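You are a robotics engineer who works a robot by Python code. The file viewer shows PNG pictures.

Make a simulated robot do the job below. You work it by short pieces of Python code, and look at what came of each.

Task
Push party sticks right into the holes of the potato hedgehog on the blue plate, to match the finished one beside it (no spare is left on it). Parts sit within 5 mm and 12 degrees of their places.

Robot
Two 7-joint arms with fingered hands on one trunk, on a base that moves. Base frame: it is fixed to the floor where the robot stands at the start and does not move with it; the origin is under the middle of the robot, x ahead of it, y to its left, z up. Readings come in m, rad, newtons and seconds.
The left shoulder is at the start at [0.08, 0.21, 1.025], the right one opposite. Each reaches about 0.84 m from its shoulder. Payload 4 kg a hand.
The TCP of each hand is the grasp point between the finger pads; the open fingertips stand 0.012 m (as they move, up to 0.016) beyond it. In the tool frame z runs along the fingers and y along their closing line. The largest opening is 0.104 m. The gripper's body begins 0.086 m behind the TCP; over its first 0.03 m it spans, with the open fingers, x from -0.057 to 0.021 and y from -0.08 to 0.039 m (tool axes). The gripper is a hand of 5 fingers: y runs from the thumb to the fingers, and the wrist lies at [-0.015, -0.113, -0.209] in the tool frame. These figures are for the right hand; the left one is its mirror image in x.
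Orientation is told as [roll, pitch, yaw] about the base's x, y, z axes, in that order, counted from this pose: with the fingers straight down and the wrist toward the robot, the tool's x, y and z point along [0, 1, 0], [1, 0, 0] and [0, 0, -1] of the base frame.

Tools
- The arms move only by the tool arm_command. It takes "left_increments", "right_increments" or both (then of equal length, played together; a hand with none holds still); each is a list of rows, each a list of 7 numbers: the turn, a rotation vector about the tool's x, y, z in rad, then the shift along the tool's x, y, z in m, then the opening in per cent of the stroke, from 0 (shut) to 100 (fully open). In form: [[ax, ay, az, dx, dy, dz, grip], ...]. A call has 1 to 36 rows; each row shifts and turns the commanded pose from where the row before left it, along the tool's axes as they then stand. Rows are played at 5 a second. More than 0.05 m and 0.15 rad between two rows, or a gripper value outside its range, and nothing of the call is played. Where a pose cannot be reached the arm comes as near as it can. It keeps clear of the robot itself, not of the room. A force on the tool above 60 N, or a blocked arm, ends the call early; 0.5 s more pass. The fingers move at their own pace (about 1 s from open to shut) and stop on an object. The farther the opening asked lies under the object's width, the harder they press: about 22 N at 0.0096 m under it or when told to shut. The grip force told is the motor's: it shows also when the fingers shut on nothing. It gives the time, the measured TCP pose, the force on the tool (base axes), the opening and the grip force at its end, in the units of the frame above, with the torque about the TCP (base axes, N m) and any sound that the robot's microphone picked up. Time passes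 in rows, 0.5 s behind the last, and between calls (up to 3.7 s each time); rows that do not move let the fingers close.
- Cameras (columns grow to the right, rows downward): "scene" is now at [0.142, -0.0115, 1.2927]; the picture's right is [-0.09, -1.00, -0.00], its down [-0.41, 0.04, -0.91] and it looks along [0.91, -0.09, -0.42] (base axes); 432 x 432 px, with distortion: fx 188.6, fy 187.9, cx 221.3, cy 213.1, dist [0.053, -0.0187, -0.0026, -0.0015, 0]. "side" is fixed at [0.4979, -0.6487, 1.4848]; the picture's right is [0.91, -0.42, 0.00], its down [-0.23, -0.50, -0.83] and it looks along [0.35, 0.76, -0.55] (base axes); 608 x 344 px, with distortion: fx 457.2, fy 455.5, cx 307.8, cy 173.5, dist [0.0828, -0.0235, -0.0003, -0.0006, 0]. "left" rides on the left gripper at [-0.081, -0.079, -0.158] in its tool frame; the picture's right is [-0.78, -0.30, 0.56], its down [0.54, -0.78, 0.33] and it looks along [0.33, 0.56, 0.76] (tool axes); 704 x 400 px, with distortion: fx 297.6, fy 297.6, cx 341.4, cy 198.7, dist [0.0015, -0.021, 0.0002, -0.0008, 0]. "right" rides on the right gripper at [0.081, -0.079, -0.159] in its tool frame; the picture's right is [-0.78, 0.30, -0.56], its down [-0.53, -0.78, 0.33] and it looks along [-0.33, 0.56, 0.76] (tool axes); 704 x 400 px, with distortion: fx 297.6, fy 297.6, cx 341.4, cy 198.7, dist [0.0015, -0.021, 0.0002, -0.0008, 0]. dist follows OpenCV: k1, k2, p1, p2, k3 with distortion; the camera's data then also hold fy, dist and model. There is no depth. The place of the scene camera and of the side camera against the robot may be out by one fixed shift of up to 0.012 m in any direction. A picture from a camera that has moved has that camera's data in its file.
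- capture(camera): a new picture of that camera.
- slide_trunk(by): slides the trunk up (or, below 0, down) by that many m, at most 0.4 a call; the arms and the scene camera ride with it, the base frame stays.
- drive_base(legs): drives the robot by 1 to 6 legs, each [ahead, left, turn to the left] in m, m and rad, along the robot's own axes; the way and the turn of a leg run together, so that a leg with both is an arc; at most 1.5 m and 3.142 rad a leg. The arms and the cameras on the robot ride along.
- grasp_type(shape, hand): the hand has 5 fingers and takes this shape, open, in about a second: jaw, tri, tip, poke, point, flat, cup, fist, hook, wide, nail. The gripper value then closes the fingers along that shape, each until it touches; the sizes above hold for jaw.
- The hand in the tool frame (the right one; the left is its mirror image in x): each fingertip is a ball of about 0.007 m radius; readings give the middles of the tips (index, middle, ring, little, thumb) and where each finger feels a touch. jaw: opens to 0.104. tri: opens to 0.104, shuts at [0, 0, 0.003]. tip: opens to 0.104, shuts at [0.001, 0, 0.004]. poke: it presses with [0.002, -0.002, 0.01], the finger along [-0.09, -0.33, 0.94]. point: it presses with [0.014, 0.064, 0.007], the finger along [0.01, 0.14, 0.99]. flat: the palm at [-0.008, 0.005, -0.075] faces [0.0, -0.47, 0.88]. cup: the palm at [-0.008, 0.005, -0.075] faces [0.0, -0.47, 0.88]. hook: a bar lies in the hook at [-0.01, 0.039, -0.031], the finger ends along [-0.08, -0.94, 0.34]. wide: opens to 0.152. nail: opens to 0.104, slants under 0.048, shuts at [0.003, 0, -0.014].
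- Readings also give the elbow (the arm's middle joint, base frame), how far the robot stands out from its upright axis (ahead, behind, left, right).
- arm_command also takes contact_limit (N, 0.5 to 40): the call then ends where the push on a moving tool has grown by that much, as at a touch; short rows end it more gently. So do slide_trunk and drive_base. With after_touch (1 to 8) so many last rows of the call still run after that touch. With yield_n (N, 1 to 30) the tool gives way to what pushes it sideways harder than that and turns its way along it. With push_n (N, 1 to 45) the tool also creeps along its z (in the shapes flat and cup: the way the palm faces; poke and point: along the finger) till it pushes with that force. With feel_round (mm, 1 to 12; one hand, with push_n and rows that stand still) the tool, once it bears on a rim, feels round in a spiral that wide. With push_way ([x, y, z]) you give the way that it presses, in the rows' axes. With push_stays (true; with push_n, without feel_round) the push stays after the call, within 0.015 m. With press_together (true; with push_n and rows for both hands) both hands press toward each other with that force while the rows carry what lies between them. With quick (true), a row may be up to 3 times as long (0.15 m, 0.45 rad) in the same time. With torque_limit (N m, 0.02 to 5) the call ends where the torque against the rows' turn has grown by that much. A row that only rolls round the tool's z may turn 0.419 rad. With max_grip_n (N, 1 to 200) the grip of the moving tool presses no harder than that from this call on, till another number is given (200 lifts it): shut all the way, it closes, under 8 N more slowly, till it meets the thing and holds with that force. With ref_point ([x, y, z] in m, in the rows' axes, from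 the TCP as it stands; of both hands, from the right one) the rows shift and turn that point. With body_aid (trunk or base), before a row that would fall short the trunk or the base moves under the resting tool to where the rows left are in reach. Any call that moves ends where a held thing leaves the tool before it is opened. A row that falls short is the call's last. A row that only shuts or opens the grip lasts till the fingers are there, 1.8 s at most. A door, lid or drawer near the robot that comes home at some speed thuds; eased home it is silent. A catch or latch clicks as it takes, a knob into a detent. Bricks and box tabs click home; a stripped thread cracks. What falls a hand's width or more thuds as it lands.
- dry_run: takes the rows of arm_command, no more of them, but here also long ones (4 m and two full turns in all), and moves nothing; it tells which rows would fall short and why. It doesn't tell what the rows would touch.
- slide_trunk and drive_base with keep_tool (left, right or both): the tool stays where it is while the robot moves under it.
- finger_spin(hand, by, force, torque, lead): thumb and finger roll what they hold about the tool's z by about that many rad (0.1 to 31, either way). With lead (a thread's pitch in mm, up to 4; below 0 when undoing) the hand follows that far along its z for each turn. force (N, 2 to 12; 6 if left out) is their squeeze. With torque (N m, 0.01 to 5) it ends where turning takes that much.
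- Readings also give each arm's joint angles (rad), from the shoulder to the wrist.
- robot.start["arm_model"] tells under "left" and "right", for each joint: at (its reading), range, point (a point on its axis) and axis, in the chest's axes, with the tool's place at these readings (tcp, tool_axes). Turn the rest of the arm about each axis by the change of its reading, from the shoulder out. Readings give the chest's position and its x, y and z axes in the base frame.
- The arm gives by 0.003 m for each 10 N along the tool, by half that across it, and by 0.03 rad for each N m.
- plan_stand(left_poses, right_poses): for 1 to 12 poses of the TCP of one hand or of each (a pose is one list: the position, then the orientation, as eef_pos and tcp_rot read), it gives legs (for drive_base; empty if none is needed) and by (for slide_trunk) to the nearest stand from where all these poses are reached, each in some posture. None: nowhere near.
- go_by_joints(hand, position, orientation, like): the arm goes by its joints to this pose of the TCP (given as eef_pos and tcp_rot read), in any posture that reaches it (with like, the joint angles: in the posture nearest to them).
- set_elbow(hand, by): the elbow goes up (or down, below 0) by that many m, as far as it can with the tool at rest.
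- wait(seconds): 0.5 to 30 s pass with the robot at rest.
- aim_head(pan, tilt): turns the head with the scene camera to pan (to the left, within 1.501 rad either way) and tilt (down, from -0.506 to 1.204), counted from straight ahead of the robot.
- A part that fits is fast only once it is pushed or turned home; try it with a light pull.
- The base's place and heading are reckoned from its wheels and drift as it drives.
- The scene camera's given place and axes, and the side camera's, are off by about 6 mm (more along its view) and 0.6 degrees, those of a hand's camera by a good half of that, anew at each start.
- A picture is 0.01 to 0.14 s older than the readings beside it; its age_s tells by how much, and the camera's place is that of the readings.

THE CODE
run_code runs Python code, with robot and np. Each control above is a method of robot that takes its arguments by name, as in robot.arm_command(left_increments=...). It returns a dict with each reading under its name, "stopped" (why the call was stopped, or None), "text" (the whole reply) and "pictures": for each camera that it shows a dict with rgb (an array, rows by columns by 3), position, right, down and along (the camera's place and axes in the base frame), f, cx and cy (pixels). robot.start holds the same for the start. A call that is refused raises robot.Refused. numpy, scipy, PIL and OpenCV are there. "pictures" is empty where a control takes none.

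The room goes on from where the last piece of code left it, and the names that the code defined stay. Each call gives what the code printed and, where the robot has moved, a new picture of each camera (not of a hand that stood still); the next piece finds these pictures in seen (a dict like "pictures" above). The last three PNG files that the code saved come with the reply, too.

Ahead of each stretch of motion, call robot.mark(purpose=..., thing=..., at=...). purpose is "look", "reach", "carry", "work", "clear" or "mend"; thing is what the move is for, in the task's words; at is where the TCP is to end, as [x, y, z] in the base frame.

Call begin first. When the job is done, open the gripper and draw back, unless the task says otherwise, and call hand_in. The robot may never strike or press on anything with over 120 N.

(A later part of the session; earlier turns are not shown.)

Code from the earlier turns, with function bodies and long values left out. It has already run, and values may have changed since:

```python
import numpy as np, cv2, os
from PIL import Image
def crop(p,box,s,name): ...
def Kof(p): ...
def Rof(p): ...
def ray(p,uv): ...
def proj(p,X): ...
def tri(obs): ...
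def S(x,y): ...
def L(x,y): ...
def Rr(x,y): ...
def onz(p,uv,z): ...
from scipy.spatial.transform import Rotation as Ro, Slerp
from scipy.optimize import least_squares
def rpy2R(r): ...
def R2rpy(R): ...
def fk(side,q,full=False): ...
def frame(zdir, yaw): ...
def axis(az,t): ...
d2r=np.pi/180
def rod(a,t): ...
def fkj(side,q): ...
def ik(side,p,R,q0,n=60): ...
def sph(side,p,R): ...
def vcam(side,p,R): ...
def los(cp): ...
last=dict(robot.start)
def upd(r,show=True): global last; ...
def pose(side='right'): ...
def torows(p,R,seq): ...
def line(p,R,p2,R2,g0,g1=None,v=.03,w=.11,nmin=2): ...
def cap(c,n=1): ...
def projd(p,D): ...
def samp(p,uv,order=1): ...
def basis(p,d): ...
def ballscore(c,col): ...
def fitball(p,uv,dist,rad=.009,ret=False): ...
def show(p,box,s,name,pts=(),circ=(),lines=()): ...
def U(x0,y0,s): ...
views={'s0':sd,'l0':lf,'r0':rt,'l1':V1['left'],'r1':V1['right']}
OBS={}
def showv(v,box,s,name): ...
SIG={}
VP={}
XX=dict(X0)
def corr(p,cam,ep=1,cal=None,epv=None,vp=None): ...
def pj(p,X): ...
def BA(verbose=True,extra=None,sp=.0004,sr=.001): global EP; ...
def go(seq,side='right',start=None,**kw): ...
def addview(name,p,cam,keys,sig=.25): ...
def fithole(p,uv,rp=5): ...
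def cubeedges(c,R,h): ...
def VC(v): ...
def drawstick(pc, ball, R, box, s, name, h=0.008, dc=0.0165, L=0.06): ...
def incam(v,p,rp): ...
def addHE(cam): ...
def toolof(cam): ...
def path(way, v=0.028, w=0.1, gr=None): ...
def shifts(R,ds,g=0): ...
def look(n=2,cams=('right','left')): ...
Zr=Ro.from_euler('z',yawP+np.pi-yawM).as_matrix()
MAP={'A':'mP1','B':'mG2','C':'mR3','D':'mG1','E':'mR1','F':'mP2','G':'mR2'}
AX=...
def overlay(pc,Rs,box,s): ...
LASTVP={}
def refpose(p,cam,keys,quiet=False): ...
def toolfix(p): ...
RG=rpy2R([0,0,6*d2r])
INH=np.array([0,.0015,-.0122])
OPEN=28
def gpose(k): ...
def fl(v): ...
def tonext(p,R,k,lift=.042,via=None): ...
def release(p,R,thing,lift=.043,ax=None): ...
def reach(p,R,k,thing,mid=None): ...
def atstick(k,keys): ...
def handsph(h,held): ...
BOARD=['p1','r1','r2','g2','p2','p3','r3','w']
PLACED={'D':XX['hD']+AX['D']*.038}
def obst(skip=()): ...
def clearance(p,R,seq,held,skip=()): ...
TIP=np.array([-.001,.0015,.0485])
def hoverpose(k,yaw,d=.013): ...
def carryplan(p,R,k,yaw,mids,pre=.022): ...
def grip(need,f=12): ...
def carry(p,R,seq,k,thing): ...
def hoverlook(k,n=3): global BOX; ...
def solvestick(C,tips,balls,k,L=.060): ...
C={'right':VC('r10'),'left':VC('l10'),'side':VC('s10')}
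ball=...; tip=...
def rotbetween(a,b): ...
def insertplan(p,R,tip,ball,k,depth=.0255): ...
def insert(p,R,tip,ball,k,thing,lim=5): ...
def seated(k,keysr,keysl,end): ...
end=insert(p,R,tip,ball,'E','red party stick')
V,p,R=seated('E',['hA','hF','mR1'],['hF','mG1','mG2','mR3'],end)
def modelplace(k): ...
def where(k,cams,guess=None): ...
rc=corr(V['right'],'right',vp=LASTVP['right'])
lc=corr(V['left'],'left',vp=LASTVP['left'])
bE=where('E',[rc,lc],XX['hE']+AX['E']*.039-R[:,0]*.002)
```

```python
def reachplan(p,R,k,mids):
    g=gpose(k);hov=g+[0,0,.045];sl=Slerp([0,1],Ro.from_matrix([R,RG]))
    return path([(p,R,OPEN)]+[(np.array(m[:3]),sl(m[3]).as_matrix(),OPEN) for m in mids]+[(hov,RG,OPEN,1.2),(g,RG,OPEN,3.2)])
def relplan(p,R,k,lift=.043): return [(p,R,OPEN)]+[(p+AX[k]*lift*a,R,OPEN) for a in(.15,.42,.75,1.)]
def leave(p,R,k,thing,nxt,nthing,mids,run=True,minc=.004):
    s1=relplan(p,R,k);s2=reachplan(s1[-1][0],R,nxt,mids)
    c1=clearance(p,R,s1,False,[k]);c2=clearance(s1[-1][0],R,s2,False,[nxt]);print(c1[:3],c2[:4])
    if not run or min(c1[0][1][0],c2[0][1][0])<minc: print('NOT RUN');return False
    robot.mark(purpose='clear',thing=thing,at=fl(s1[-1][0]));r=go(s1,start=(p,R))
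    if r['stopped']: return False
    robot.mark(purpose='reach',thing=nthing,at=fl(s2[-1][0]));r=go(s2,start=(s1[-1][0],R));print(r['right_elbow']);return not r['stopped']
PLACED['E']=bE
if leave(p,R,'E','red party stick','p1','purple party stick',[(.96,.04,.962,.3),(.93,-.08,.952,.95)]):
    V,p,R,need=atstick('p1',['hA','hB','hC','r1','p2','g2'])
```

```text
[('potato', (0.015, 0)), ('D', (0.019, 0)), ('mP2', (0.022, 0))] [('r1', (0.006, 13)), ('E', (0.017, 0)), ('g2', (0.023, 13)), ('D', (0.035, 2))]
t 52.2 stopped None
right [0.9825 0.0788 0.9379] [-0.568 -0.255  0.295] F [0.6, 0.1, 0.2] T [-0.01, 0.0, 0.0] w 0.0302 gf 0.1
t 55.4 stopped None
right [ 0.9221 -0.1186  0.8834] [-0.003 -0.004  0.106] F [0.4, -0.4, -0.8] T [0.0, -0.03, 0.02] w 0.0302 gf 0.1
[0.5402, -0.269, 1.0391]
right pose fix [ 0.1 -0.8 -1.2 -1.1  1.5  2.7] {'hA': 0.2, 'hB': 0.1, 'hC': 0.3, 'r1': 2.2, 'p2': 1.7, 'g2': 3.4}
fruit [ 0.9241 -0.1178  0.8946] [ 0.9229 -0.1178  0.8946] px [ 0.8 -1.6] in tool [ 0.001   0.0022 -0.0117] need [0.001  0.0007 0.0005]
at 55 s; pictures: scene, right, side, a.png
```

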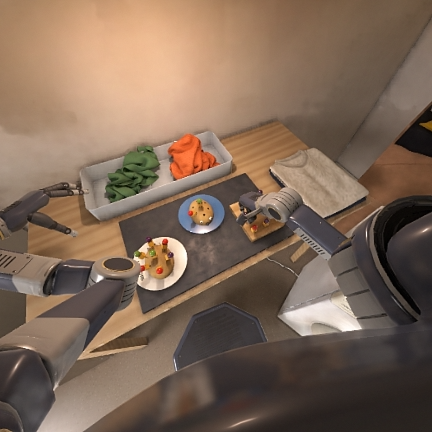

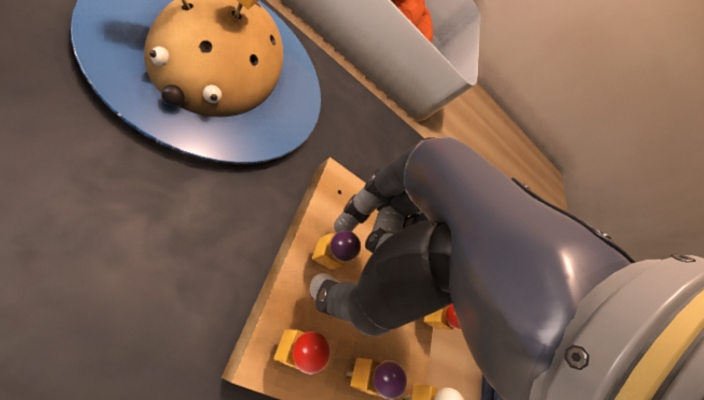

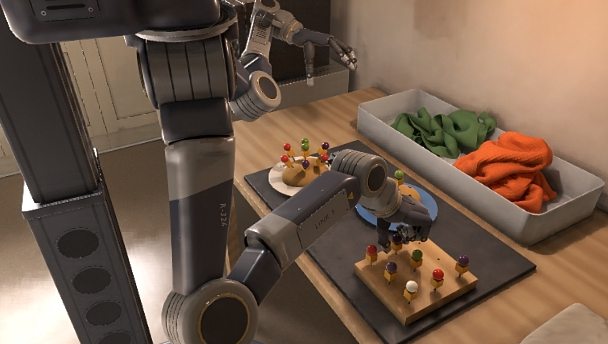

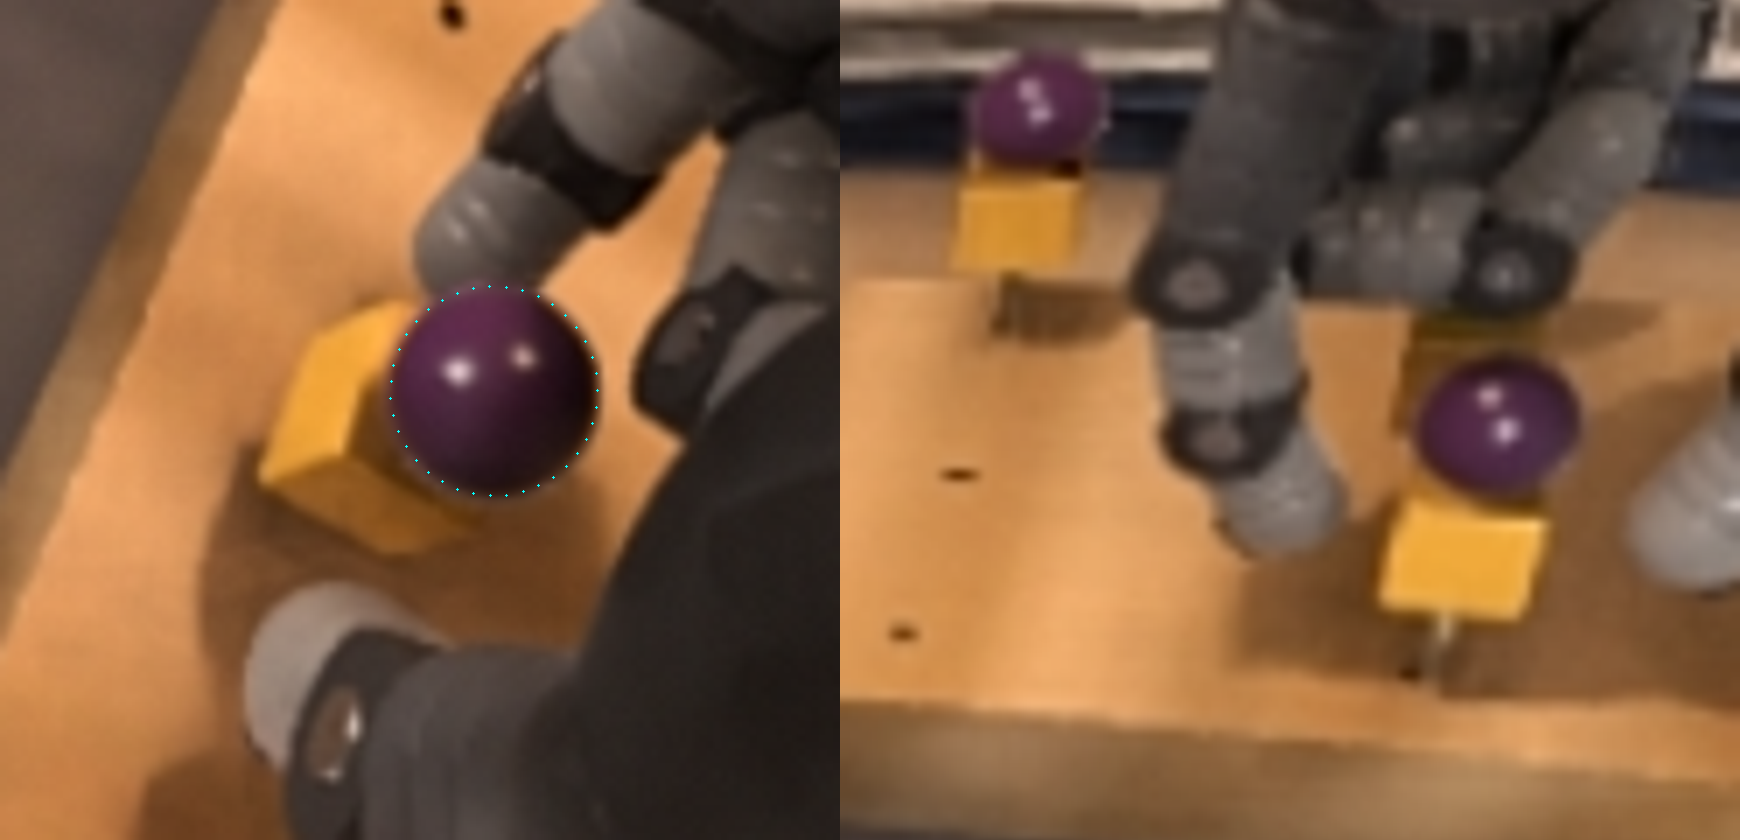

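```python
TIP=np.array([.0005,0,.0487])
def take(p,R,need,name,thing,k,yaw,mids,minc=.006,pre=.022):
    pg=p+R@need;seq=carryplan(pg,R,k,yaw,mids,pre);cl=clearance(pg,R,seq,True,[name]);print(cl)
    dr=robot.dry_run(right_increments=torows(pg,R,seq))['text'].split('\n')[0];print(dr,len(seq))
    if cl[0][1][0]<minc or 'every row' not in dr: print('NOT RUN');return None
    if not grip(need): print('GRIP?');return None
    carry(pg,R,seq,k,thing);BOARD.remove(name);return hoverlook(k)
V2_=take(p,R,need,'p1','purple party stick','F',8,[(.94,-.1,.955,.05),(1.045,-.01,.98,.55)])
if V2_: V=V2_
```

```text
[('D', (0.01, 13)), ('potato', (0.013, 18)), ('r1', (0.017, 0)), ('g2', (0.025, 0)), ('E', (0.029, 18)), ('p2', (0.043, 0))]
every row is in reach 19
t 57.3 stopped None
right [ 0.9235 -0.1187  0.8815] [-0.003 -0.005  0.106] F [0.4, -0.7, -0.2] T [0.03, -0.01, 0.02] w 0.0131 gf 12.5
[[0.0014, 0.0116, 0.0044], [0.0003, -0.0138, 0.0015]] [[0.0014, 0.0079, 0.0037], None, None, None, [0.0009, -0.0075, 0.0028]]
t 61.6 stopped None
right [1.0469 0.0839 0.9293] [-0.512  0.305  0.059] F [0.5, 0.9, 0.5] T [-0.01, -0.04, 0.01] w 0.0122 gf 11.8
[[0.0014, 0.0116, 0.0044], [-0.0001, -0.0144, 0.0026]] [[0.0011, 0.0085, 0.0043], None, None, None, [0.0009, -0.0086, 0.0031]] [0.8603, -0.1012, 1.1365]
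tool [1.0459 0.0857 0.9289] [-0.5116  0.3029  0.0576]
at 62 s; pictures: scene, right, side, a.png, b.png, c.png
```

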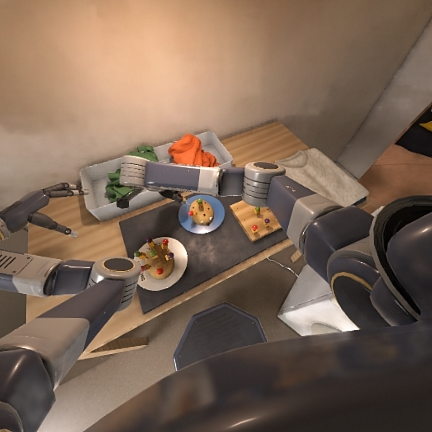

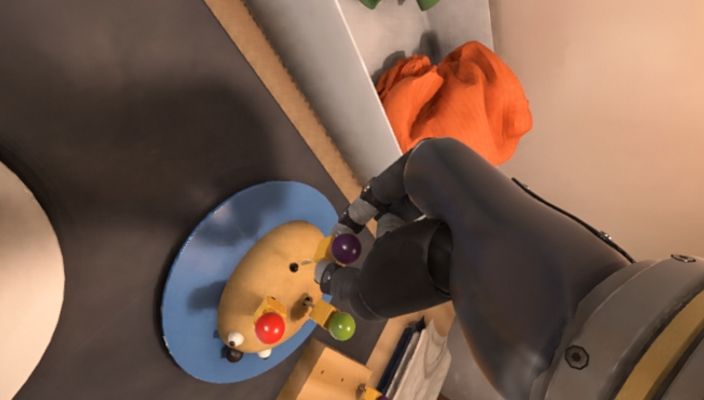

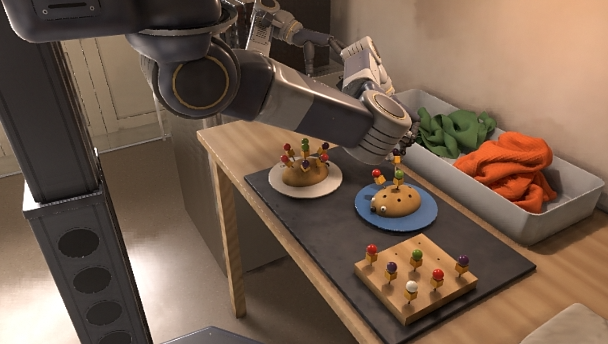

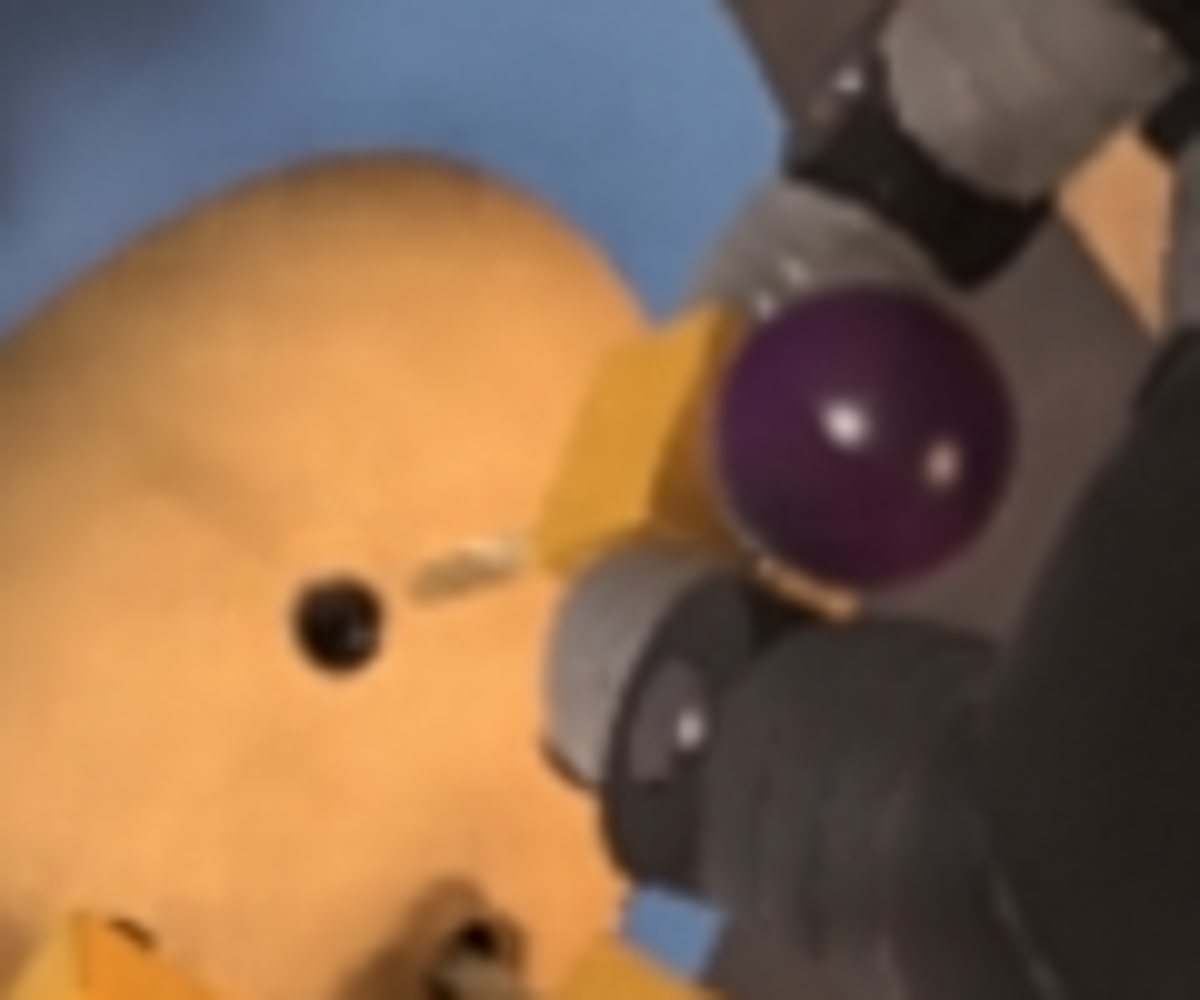

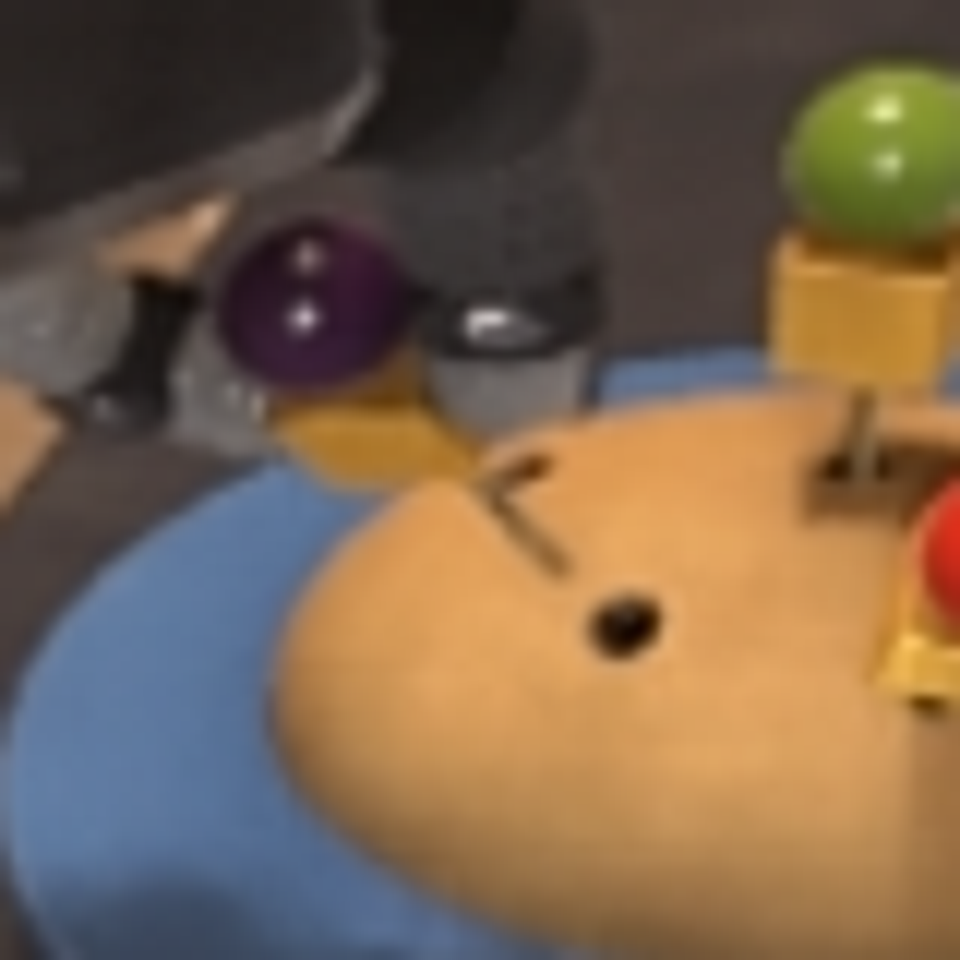

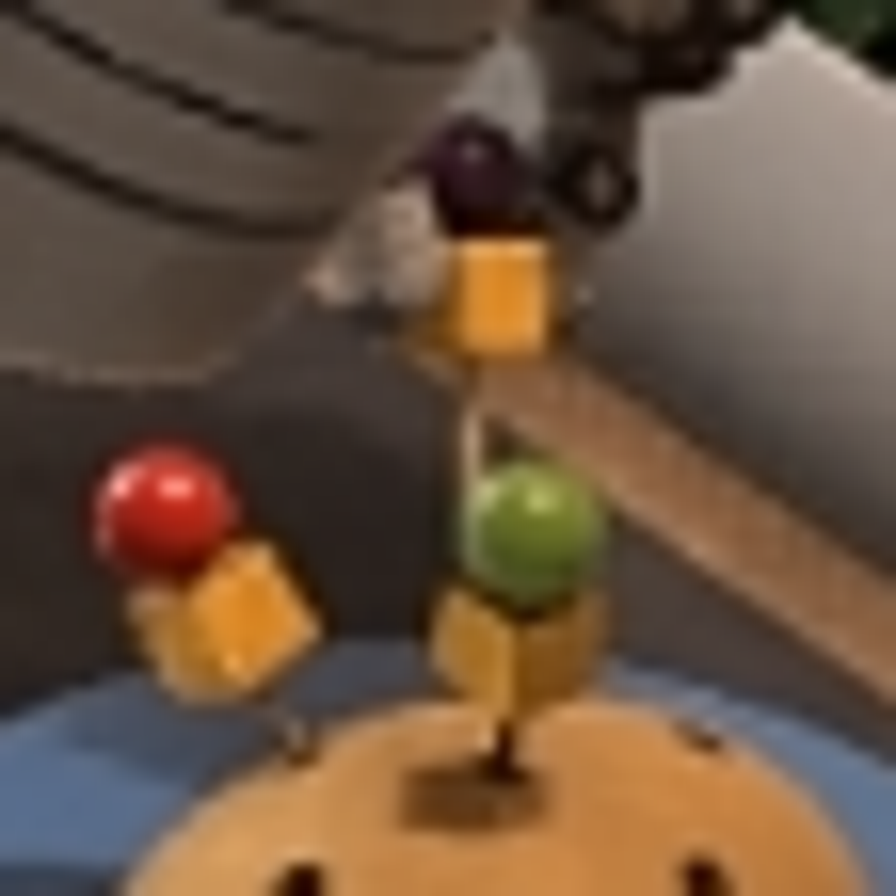

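```python
C={'right':refpose(V['right'],'right',['hF','nose']),'left':refpose(V['left'],'left',['hF','hA','mG1','mG2','mR3','mR1']),'side':corr(V['side'],'side')}
PLACED['D']=where('D',list(C.values()));PLACED['E']=where('E',list(C.values()),XX['hE']+AX['E']*.039+[-.002,.002,-.002])
tip,ball=solvestick(C,{'right':(405,594),'left':(570,578)},{'right':(865,437),'left':(312,305),'side':(476,175)},'F')
```

```text
right pose fix [ 0.1 -0.3  1.1 -1.2  0.3  0.2] {'hF': 0.0, 'nose': 0.3}
left pose fix [ 0.4 -0.4  0.8 -1.  -0.1  1.2] {'hF': 0.1, 'hA': 0.0, 'mG1': 0.3, 'mG2': 0.3, 'mR3': 0.3, 'mR1': 1.0}
D fruit [1.0191 0.0259 0.9259] [0.9, 0.7, 0.3] vs model mm [-1.4  0.2 -0.5] out 0.0397 angle 1.9
E fruit [0.9897 0.0704 0.9106] [0.4, 0.5, 0.1] vs model mm [-0.9  2.2 -1.4] out 0.0408 angle 3.1
res [ 0.2 -0.2  0.3  0.1  0.1  0.3 -0.8 -0.3 -1.1  1.  -0.1 -0.1]
tip in tool [-0.0007  0.0008  0.0476] fruit in tool [-0.0013  0.0007 -0.0124] L 0.06
along 0.0145 lateral (tool) [ 0.0012 -0.0005  0.    ] angle to hole axis 0.6
at 62 s; pictures: none, as the robot has not moved
```

```python
p,R=toolfix(V['right'])
end=insert(p,R,tip,ball,'F','purple party stick')
V,p,R=seated('F',['nose'],['hA','mG1','mG2','mR3'],end)
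```

```text
[('potato', (-0.027, 12)), ('E', (0.009, 11)), ('D', (0.018, 12)), ('lefthand', (0.072, 0))]
t 64.6 stopped stopped in row 13 (right hand): the force on the tool changed by as much as was asked; the commanded pose now lies on the row's line, as far along as the tool got
right [1.0407 0.0654 0.9014] [-0.519  0.309  0.057] F [0.2, 1.4, 0.7] T [0.01, 0.02, 0.02] w 0.0123 gf 11.8
right pose fix [ 0.2 -1.8  2.3 -2.1  0.   0.3] {'nose': 0.2}
left pose fix [ 0.4 -0.5  0.3 -1.2 -0.9  1.2] {'hA': 0.1, 'mG1': 0.2, 'mG2': 0.2, 'mR3': 0.1}
tool - planned end (tool axes) [-0.0041  0.0002 -0.0031]
at 65 s; pictures: scene, right, side, a.png
```

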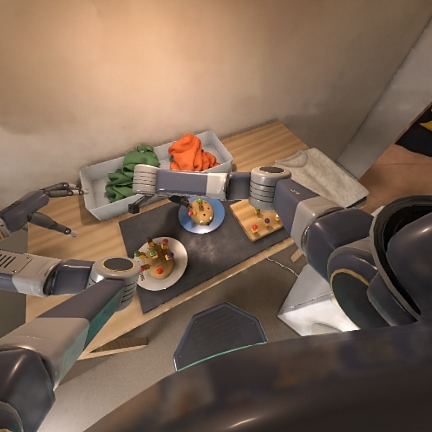

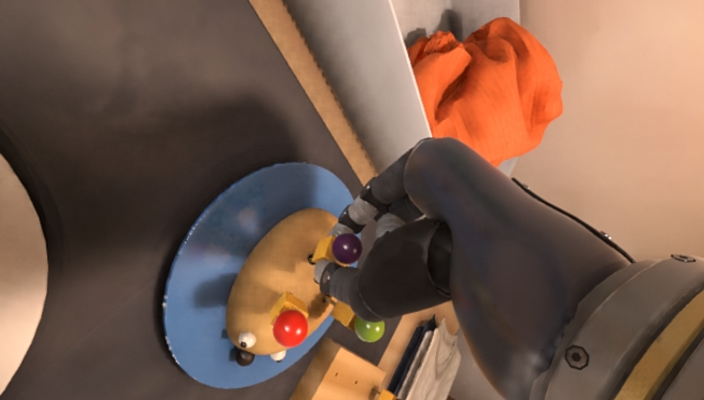

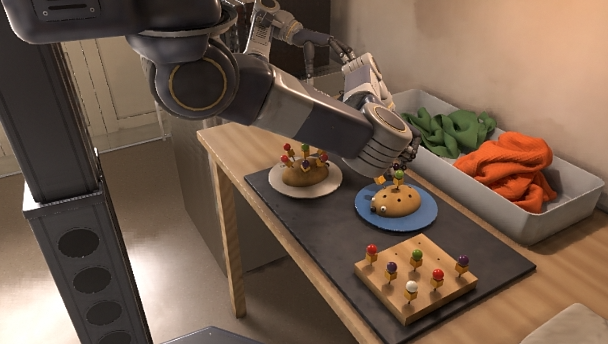

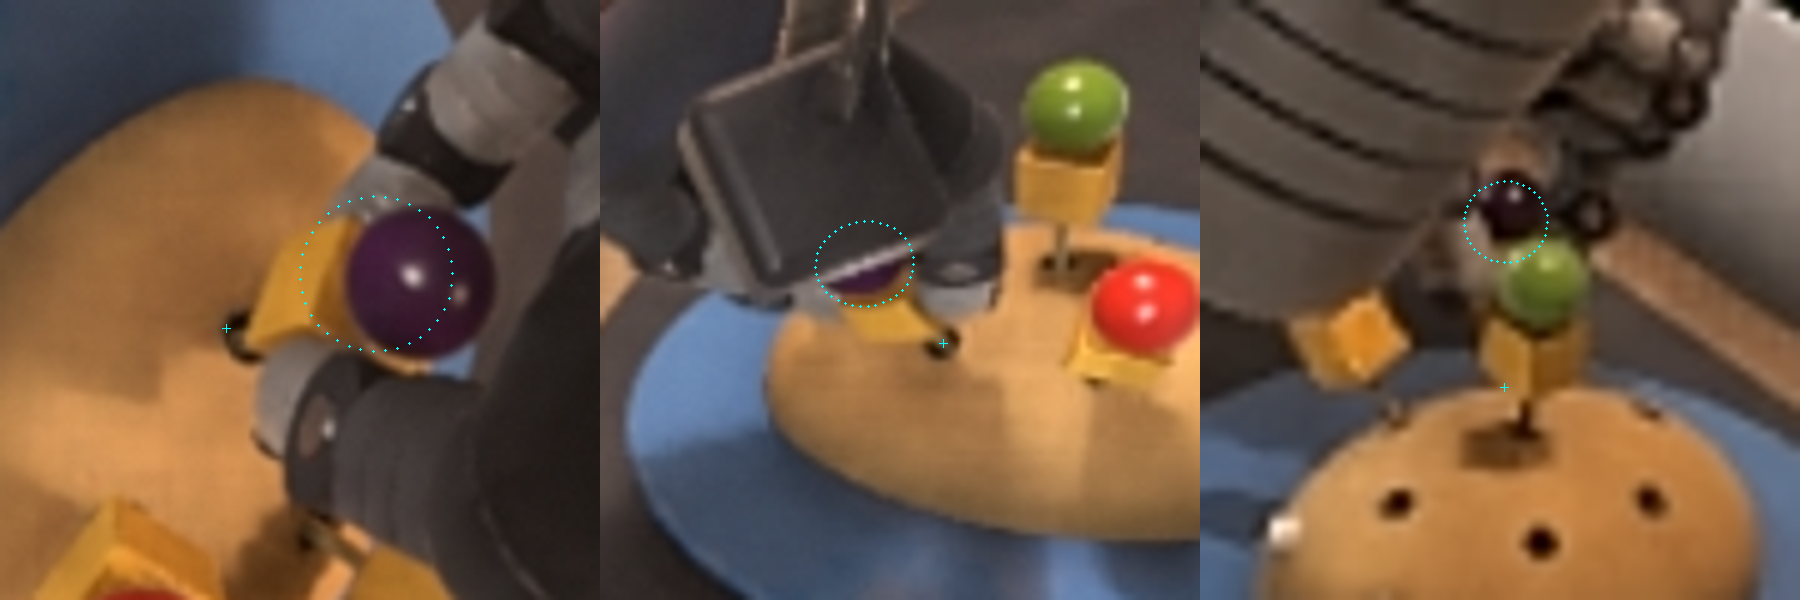

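```python
for k in PLACED: XX['f'+k]=PLACED[k]
rc=refpose(V['right'],'right',['fD','fE']);p,R=toolfix(V['right']);print(R.T@(p-end),R.T@(toolof(V['right'])[0]-end),R.T@(np.array(last['right_eef_pos'])-end))
q=fitball(rc,(346.5,248),.18,.0093)[0];sc_=corr(V['side'],'side');u=pj(sc_,XX['hF']+AX['F']*.02).round()
qs=U(u[0]-30,u[1]-30,10)(1513-1200,207)
X,e=tri([(rc,q),(sc_,qs)]);v=X-XX['hF'];print(X,e,np.linalg.norm(v),(X-modelplace('F'))*1000,R.T@(X-p))
show(rc,(200,190,400,370),6,'a.png',[pj(rc,XX['hF']),pj(rc,XX['nose'])],[(pj(rc,b),.0093/np.linalg.norm(b-rc['position'])) for b in (XX['fD'],XX['fE'],modelplace('F'))]);
```

```text
right pose fix [-0.3 -0.8 -0.7  0.5  0.3 -0.6] {'fD': 0.6, 'fE': 0.4}
[-0.0013  0.0007 -0.0008] [-0.0011  0.0009 -0.0019] [-0.0019  0.0018 -0.0013]
[1.0434 0.0726 0.9122] [0.7, 0.7] 0.04096936699414954 [ 0.9872 -0.4366  0.871 ] [-0.0001  0.0007 -0.0137]
at 65 s; pictures: a.png
```

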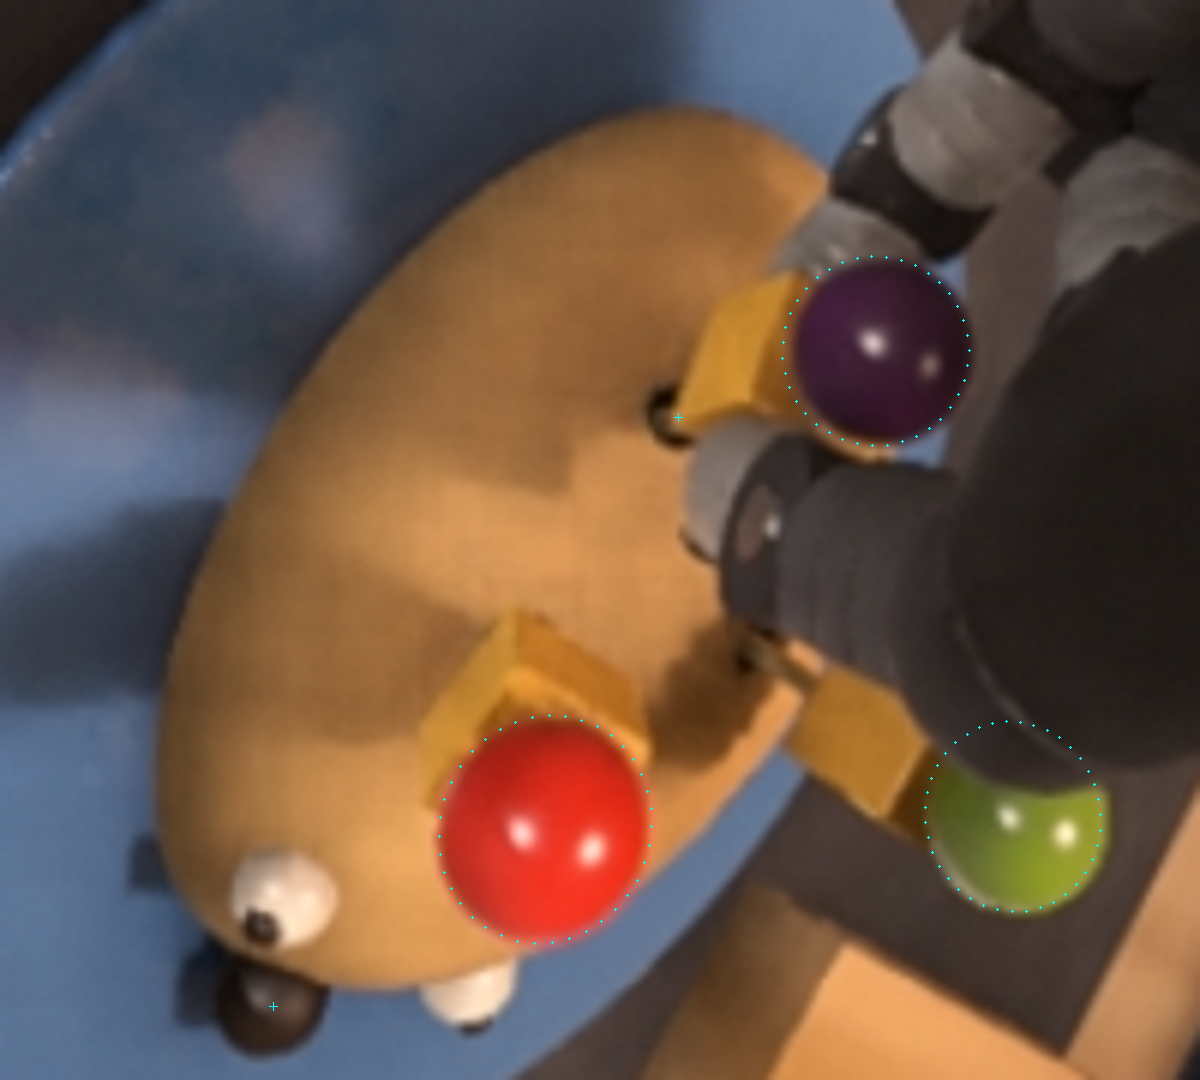

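```python
PLACED['F']=X
o,nm=obst(['F'])
print('E fruit in tool',R.T@(PLACED['E']-p),'cube',R.T@(PLACED['E']-AX['E']*.016-p),'D',R.T@(PLACED['D']-p))
for h in(.0135,.017,.019,.0205,.022):
    hs=handsph(h,False);Xs=hs[:,:3]@R.T+p;D=np.linalg.norm(Xs[:,None]-o[None,:,:3],axis=2)-hs[:,3:]-o[None,:,3];i,j=np.unravel_index(D.argmin(),D.shape);print(h,D.min().round(4),i,nm[j],j%3)
```

```text
E fruit in tool [ 0.0094 -0.05    0.0013] cube [ 0.0085 -0.0414  0.0149] D [-0.0418 -0.029   0.0044]
0.0135 0.0105 4 E 1
0.017 0.0074 4 E 1
0.019 0.0057 4 E 1
0.0205 0.0045 4 E 1
0.022 0.0033 4 E 1
at 65 s; pictures: none, as the robot has not moved
```

```python
REL=25
def relplan(p,R,k,lift=.043): return [(p,R,REL)]+[(p+AX[k]*lift*a,R,REL) for a in(.15,.42,.75,1.)]
XX['fF']=PLACED['F']
if leave(p,R,'F','purple party stick','r1','red party stick',[(1.03,.06,.968,.15),(.97,-.01,.97,.55),(.88,-.105,.952,.95)],minc=.003):
    V,p,R,need=atstick('r1',['hA','hB','hC','fD','fE'])
```

```text
[('E', (0.003, 0)), ('D', (0.016, 0)), ('potato', (0.017, 0))] [('F', (0.014, 0)), ('D', (0.018, 4)), ('p2', (0.023, 17)), ('E', (0.032, 0))]
t 67.4 stopped None
right [1.0504 0.0872 0.9367] [-0.519  0.309  0.057] F [0.7, 0.6, 0.0] T [-0.02, -0.01, 0.0] w 0.0248 gf 0.1
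t 71.8 stopped None
right [ 0.8649 -0.1272  0.8831] [-0.003  0.     0.11 ] F [-0.6, -0.3, -0.2] T [-0.01, 0.0, 0.0] w 0.0279 gf 0.0
[0.5254, -0.3481, 1.1333]
right pose fix [-0.5 -0.4 -0.9 -0.5  1.1 -0.3] {'hB': 0.0}
fruit [ 0.8634 -0.1245  0.8943] [ 0.863  -0.1251  0.8943] px [-0.4 -1. ] in tool [ 0.0026  0.0009 -0.011 ] need [ 0.0026 -0.0006  0.0012]
at 72 s; pictures: scene, right, side, a.png
```

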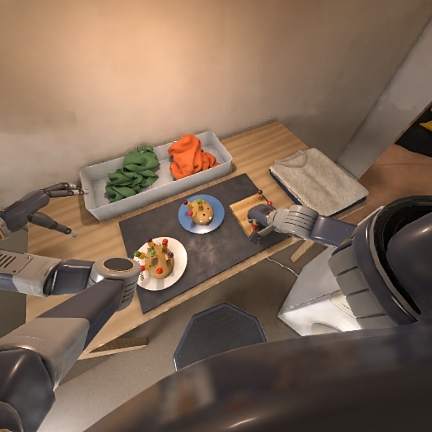

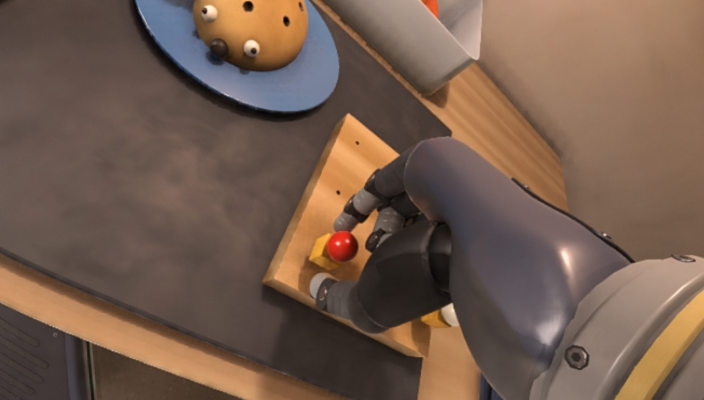

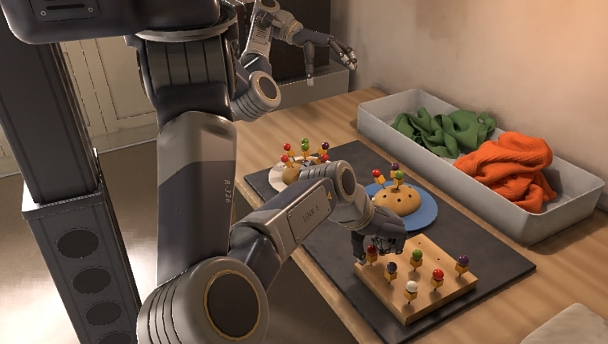

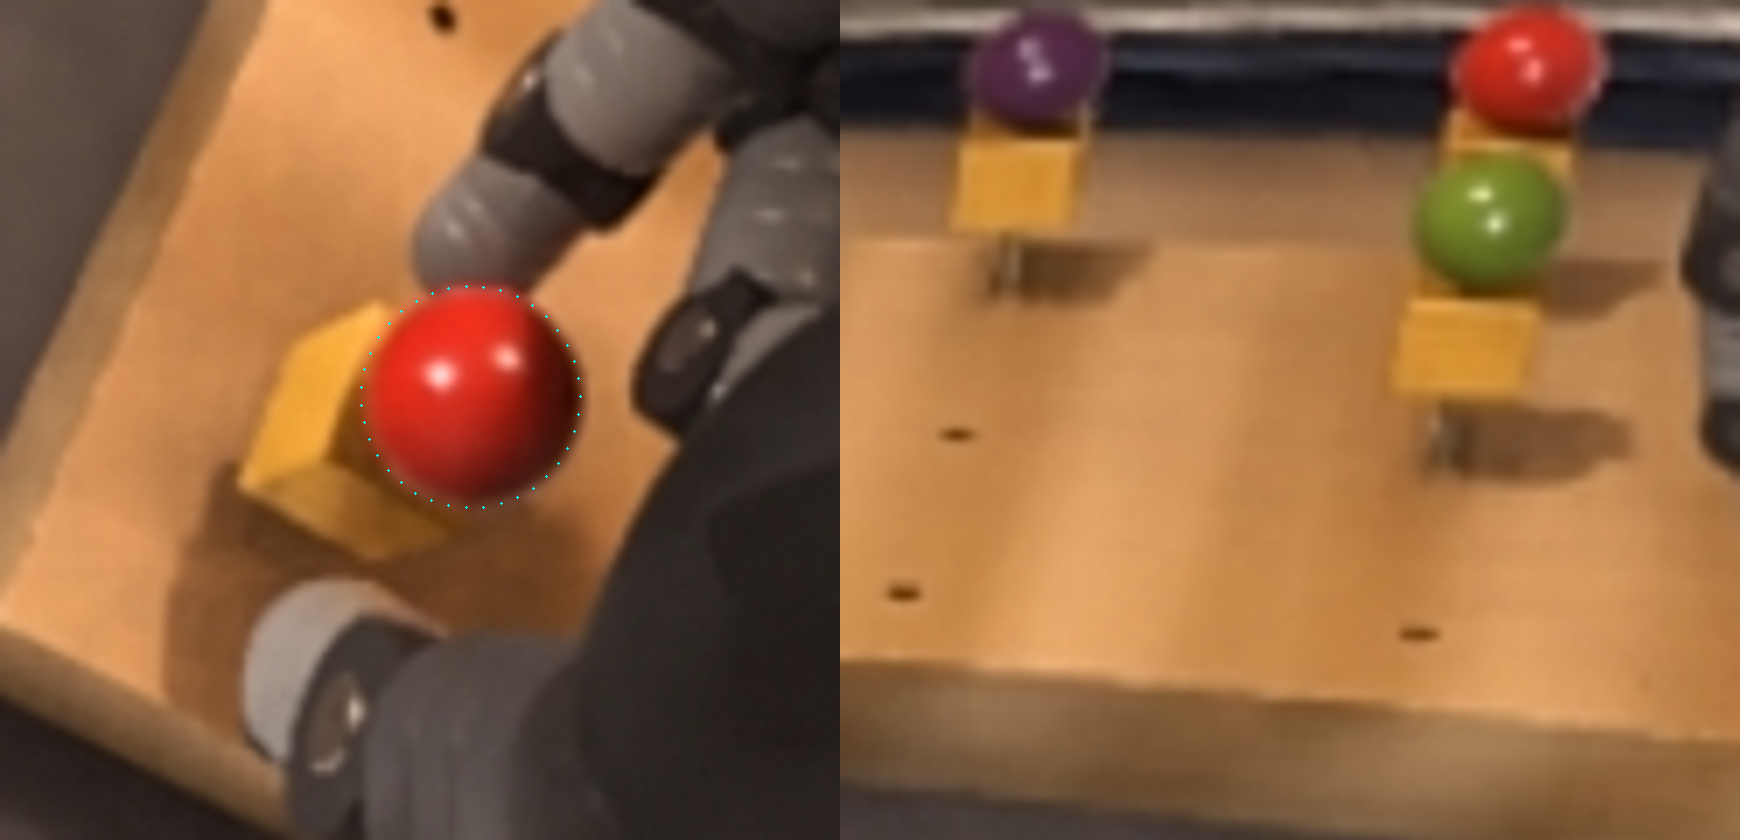

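```python
crop(views['r1'],(0,0,352,200),4,'a.png');crop(views['l1'],(270,70,520,340),4,'b.png');crop(views['s0'],(350,80,608,250),5,'c.png')
```

```text
at 72 s; pictures: a.png, b.png, c.png
```

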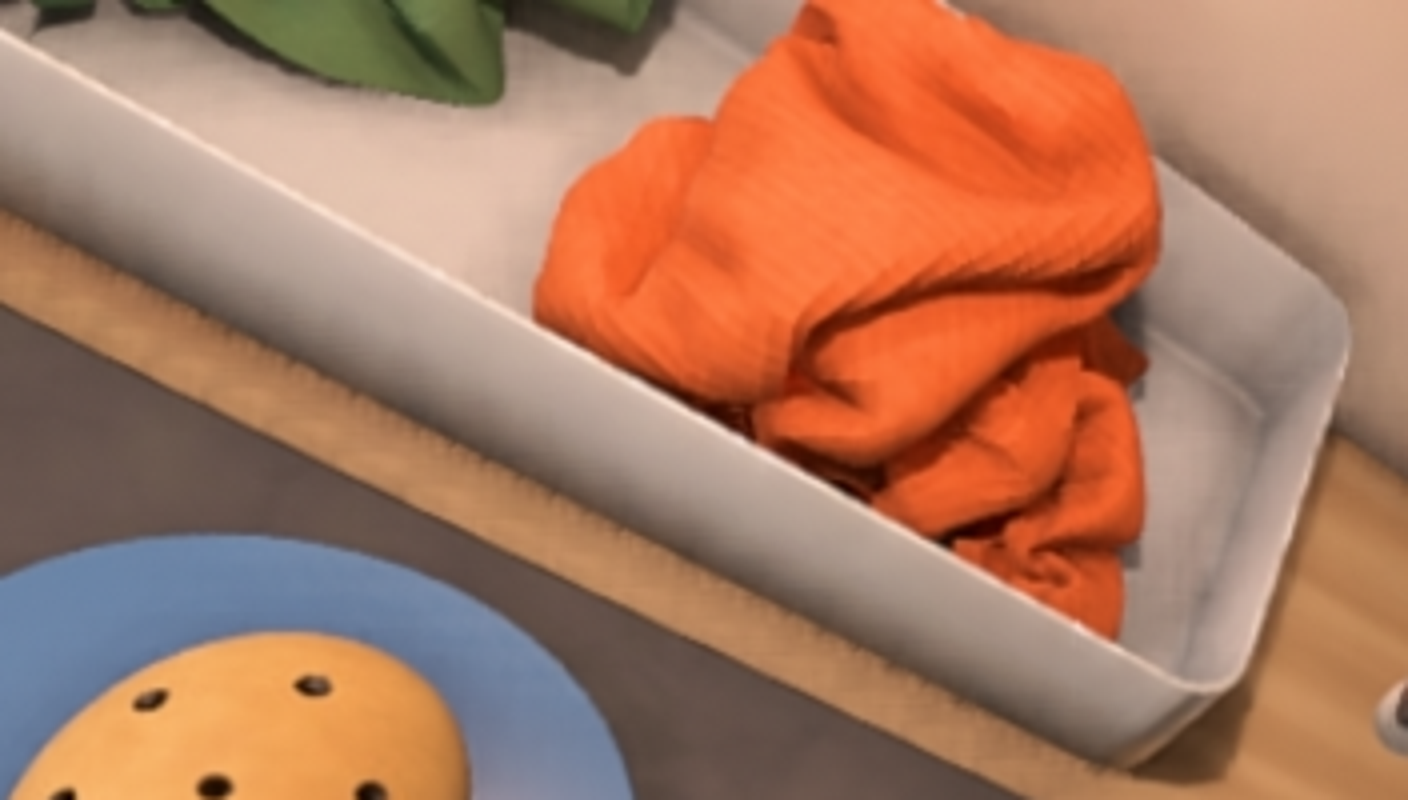

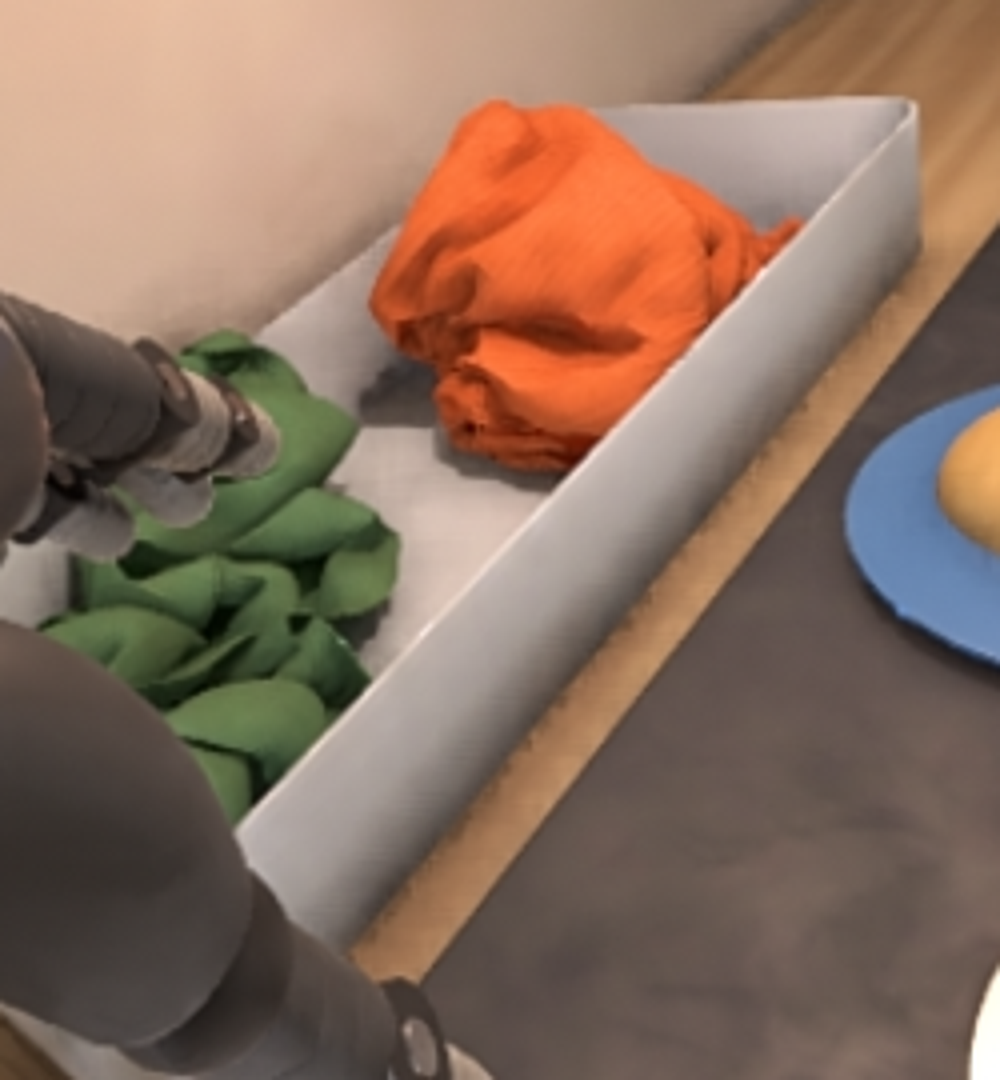

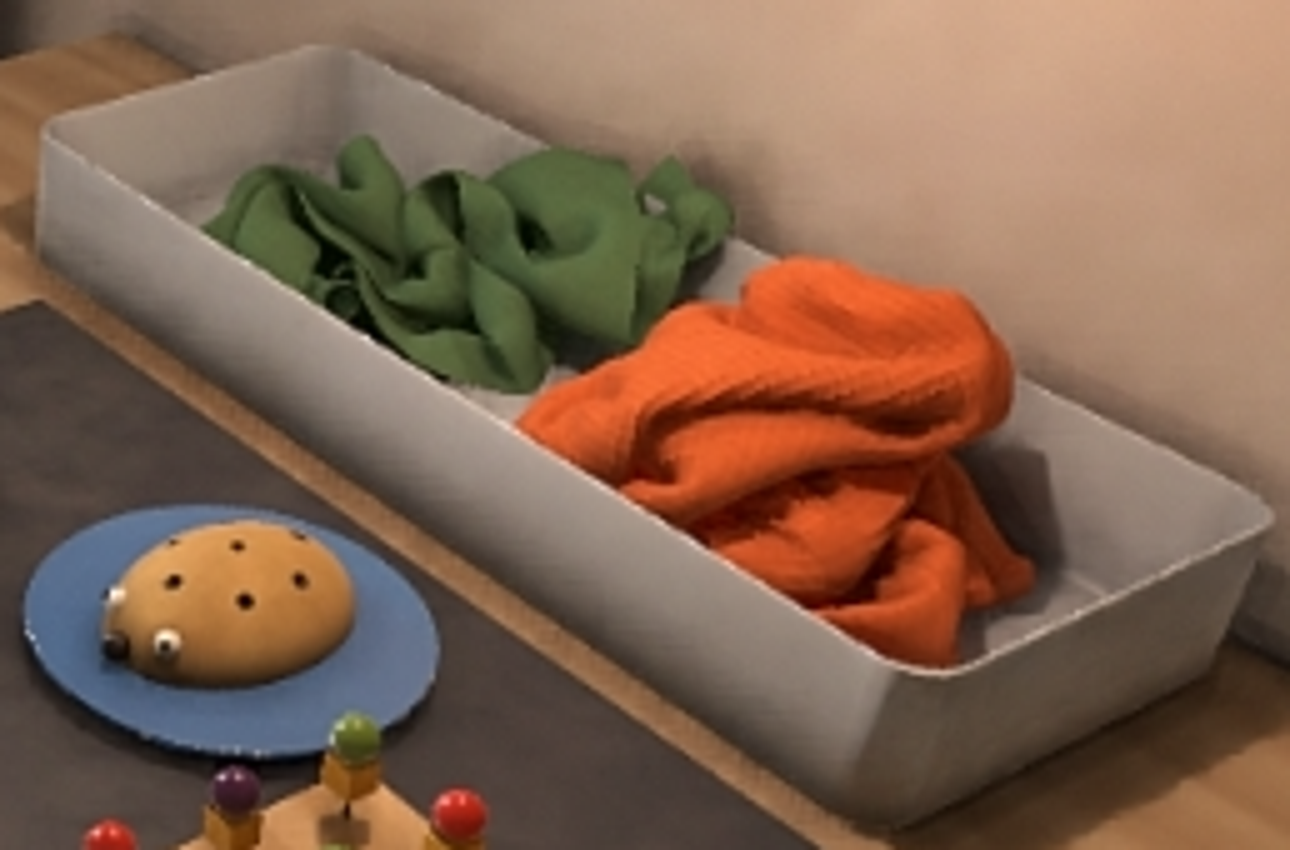

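```python
a_,b_,c_=U(0,0,4),U(270,70,4),U(350,80,5);r1c,l1c,s0c=VC('r1'),VC('l1'),VC('s0')
X,e=tri([(r1c,a_(1215,690)),(l1c,b_(912,100)),(s0c,c_(925,674))]);print('rim corner',X,e)
print('rim',[onz(r1c,a_(*q),X[2]) for q in((0,30),(535,320),(1080,625))],[onz(l1c,b_(*q),X[2]) for q in((240,830),(555,490),(800,232))])
print('cloth',tri([(r1c,a_(800,335)),(l1c,b_(700,235)),(s0c,c_(645,412))]),tri([(r1c,a_(1040,120)),(l1c,b_(510,125)),(s0c,c_(890,310))]),tri([(r1c,a_(600,200)),(l1c,b_(520,370))]))
h,Rk=hoverpose('G',6)
for d in(.022,0,-.035):
    hs=handsph(.02,False);print(d,(hs[[0,1,2,3,9,11,12],:3]@Rk.T+h+AX['G']*d).round(3).tolist())
```

```text
rim corner [ 1.1989 -0.1775  0.906 ] [1.5, 0.6, 1.0]
rim [array([1.1515, 0.1909, 0.906 ]), array([1.169 , 0.0496, 0.906 ]), array([ 1.1877, -0.1242,  0.906 ])] [array([1.1328, 0.3392, 0.906 ]), array([1.1545, 0.1662, 0.906 ]), array([ 1.1771, -0.0354,  0.906 ])]
cloth (array([ 1.2087, -0.0047,  0.921 ]), [1.1, 4.3, 4.5]) (array([ 1.3219, -0.021 ,  0.9585]), [3.9, 1.6, 2.4]) (array([1.2457, 0.078 , 0.8824]), [6.8, 6.8])
0.022 [[1.117, 0.035, 0.933], [1.134, 0.037, 0.938], [1.152, 0.038, 0.952], [1.176, 0.041, 0.982], [1.159, 0.029, 0.957], [1.161, -0.006, 0.971], [1.159, 0.022, 1.025]]
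0 [[1.104, 0.034, 0.915], [1.121, 0.035, 0.92], [1.14, 0.037, 0.934], [1.163, 0.039, 0.964], [1.147, 0.028, 0.939], [1.148, -0.007, 0.953], [1.146, 0.02, 1.007]]
-0.035 [[1.084, 0.032, 0.886], [1.101, 0.034, 0.891], [1.12, 0.035, 0.905], [1.143, 0.038, 0.935], [1.127, 0.026, 0.911], [1.128, -0.009, 0.924], [1.126, 0.018, 0.979]]
at 72 s; pictures: none, as the robot has not moved
```

```python
TIP=np.array([0,.0005,.048])
V2_=take(p,R,np.array([.0024,-.0004,.0008]),'r1','red party stick','G',6,[(.885,-.11,.955,.04),(1.06,-.025,.972,.7)],pre=.018)
if V2_: V=V2_
```

```text
[('potato', (0.012, 19)), ('p2', (0.025, 0)), ('F', (0.029, 19)), ('D', (0.032, 15)), ('g2', (0.033, 0)), ('w', (0.057, 0))]
every row is in reach 20
t 73.5 stopped None
right [ 0.8645 -0.1249  0.8832] [-0.003  0.     0.11 ] F [1.6, 0.7, 0.2] T [-0.02, -0.03, 0.03] w 0.0132 gf 11.6
[[0.0007, 0.0122, 0.0037], [-0.0001, -0.0139, 0.002]] [[0.0004, 0.0081, 0.0036], None, None, None, [0.0007, -0.0095, 0.0019]]
t 78.7 stopped None
right [1.0907 0.0331 0.9288] [0.007 0.606 0.104] F [0.5, -0.6, 0.1] T [0.01, -0.01, -0.01] w 0.0132 gf 11.8
[[0.0007, 0.0122, 0.0037], [0.0021, -0.0147, 0.0019]] [[0.0012, 0.0074, 0.0035], None, None, None, [0.002, -0.0092, 0.0018]] [0.8712, -0.1534, 1.1997]
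tool [1.0908 0.0323 0.9292] [0.0065 0.6061 0.1045]
at 79 s; pictures: scene, right, side, a.png, b.png, c.png
```

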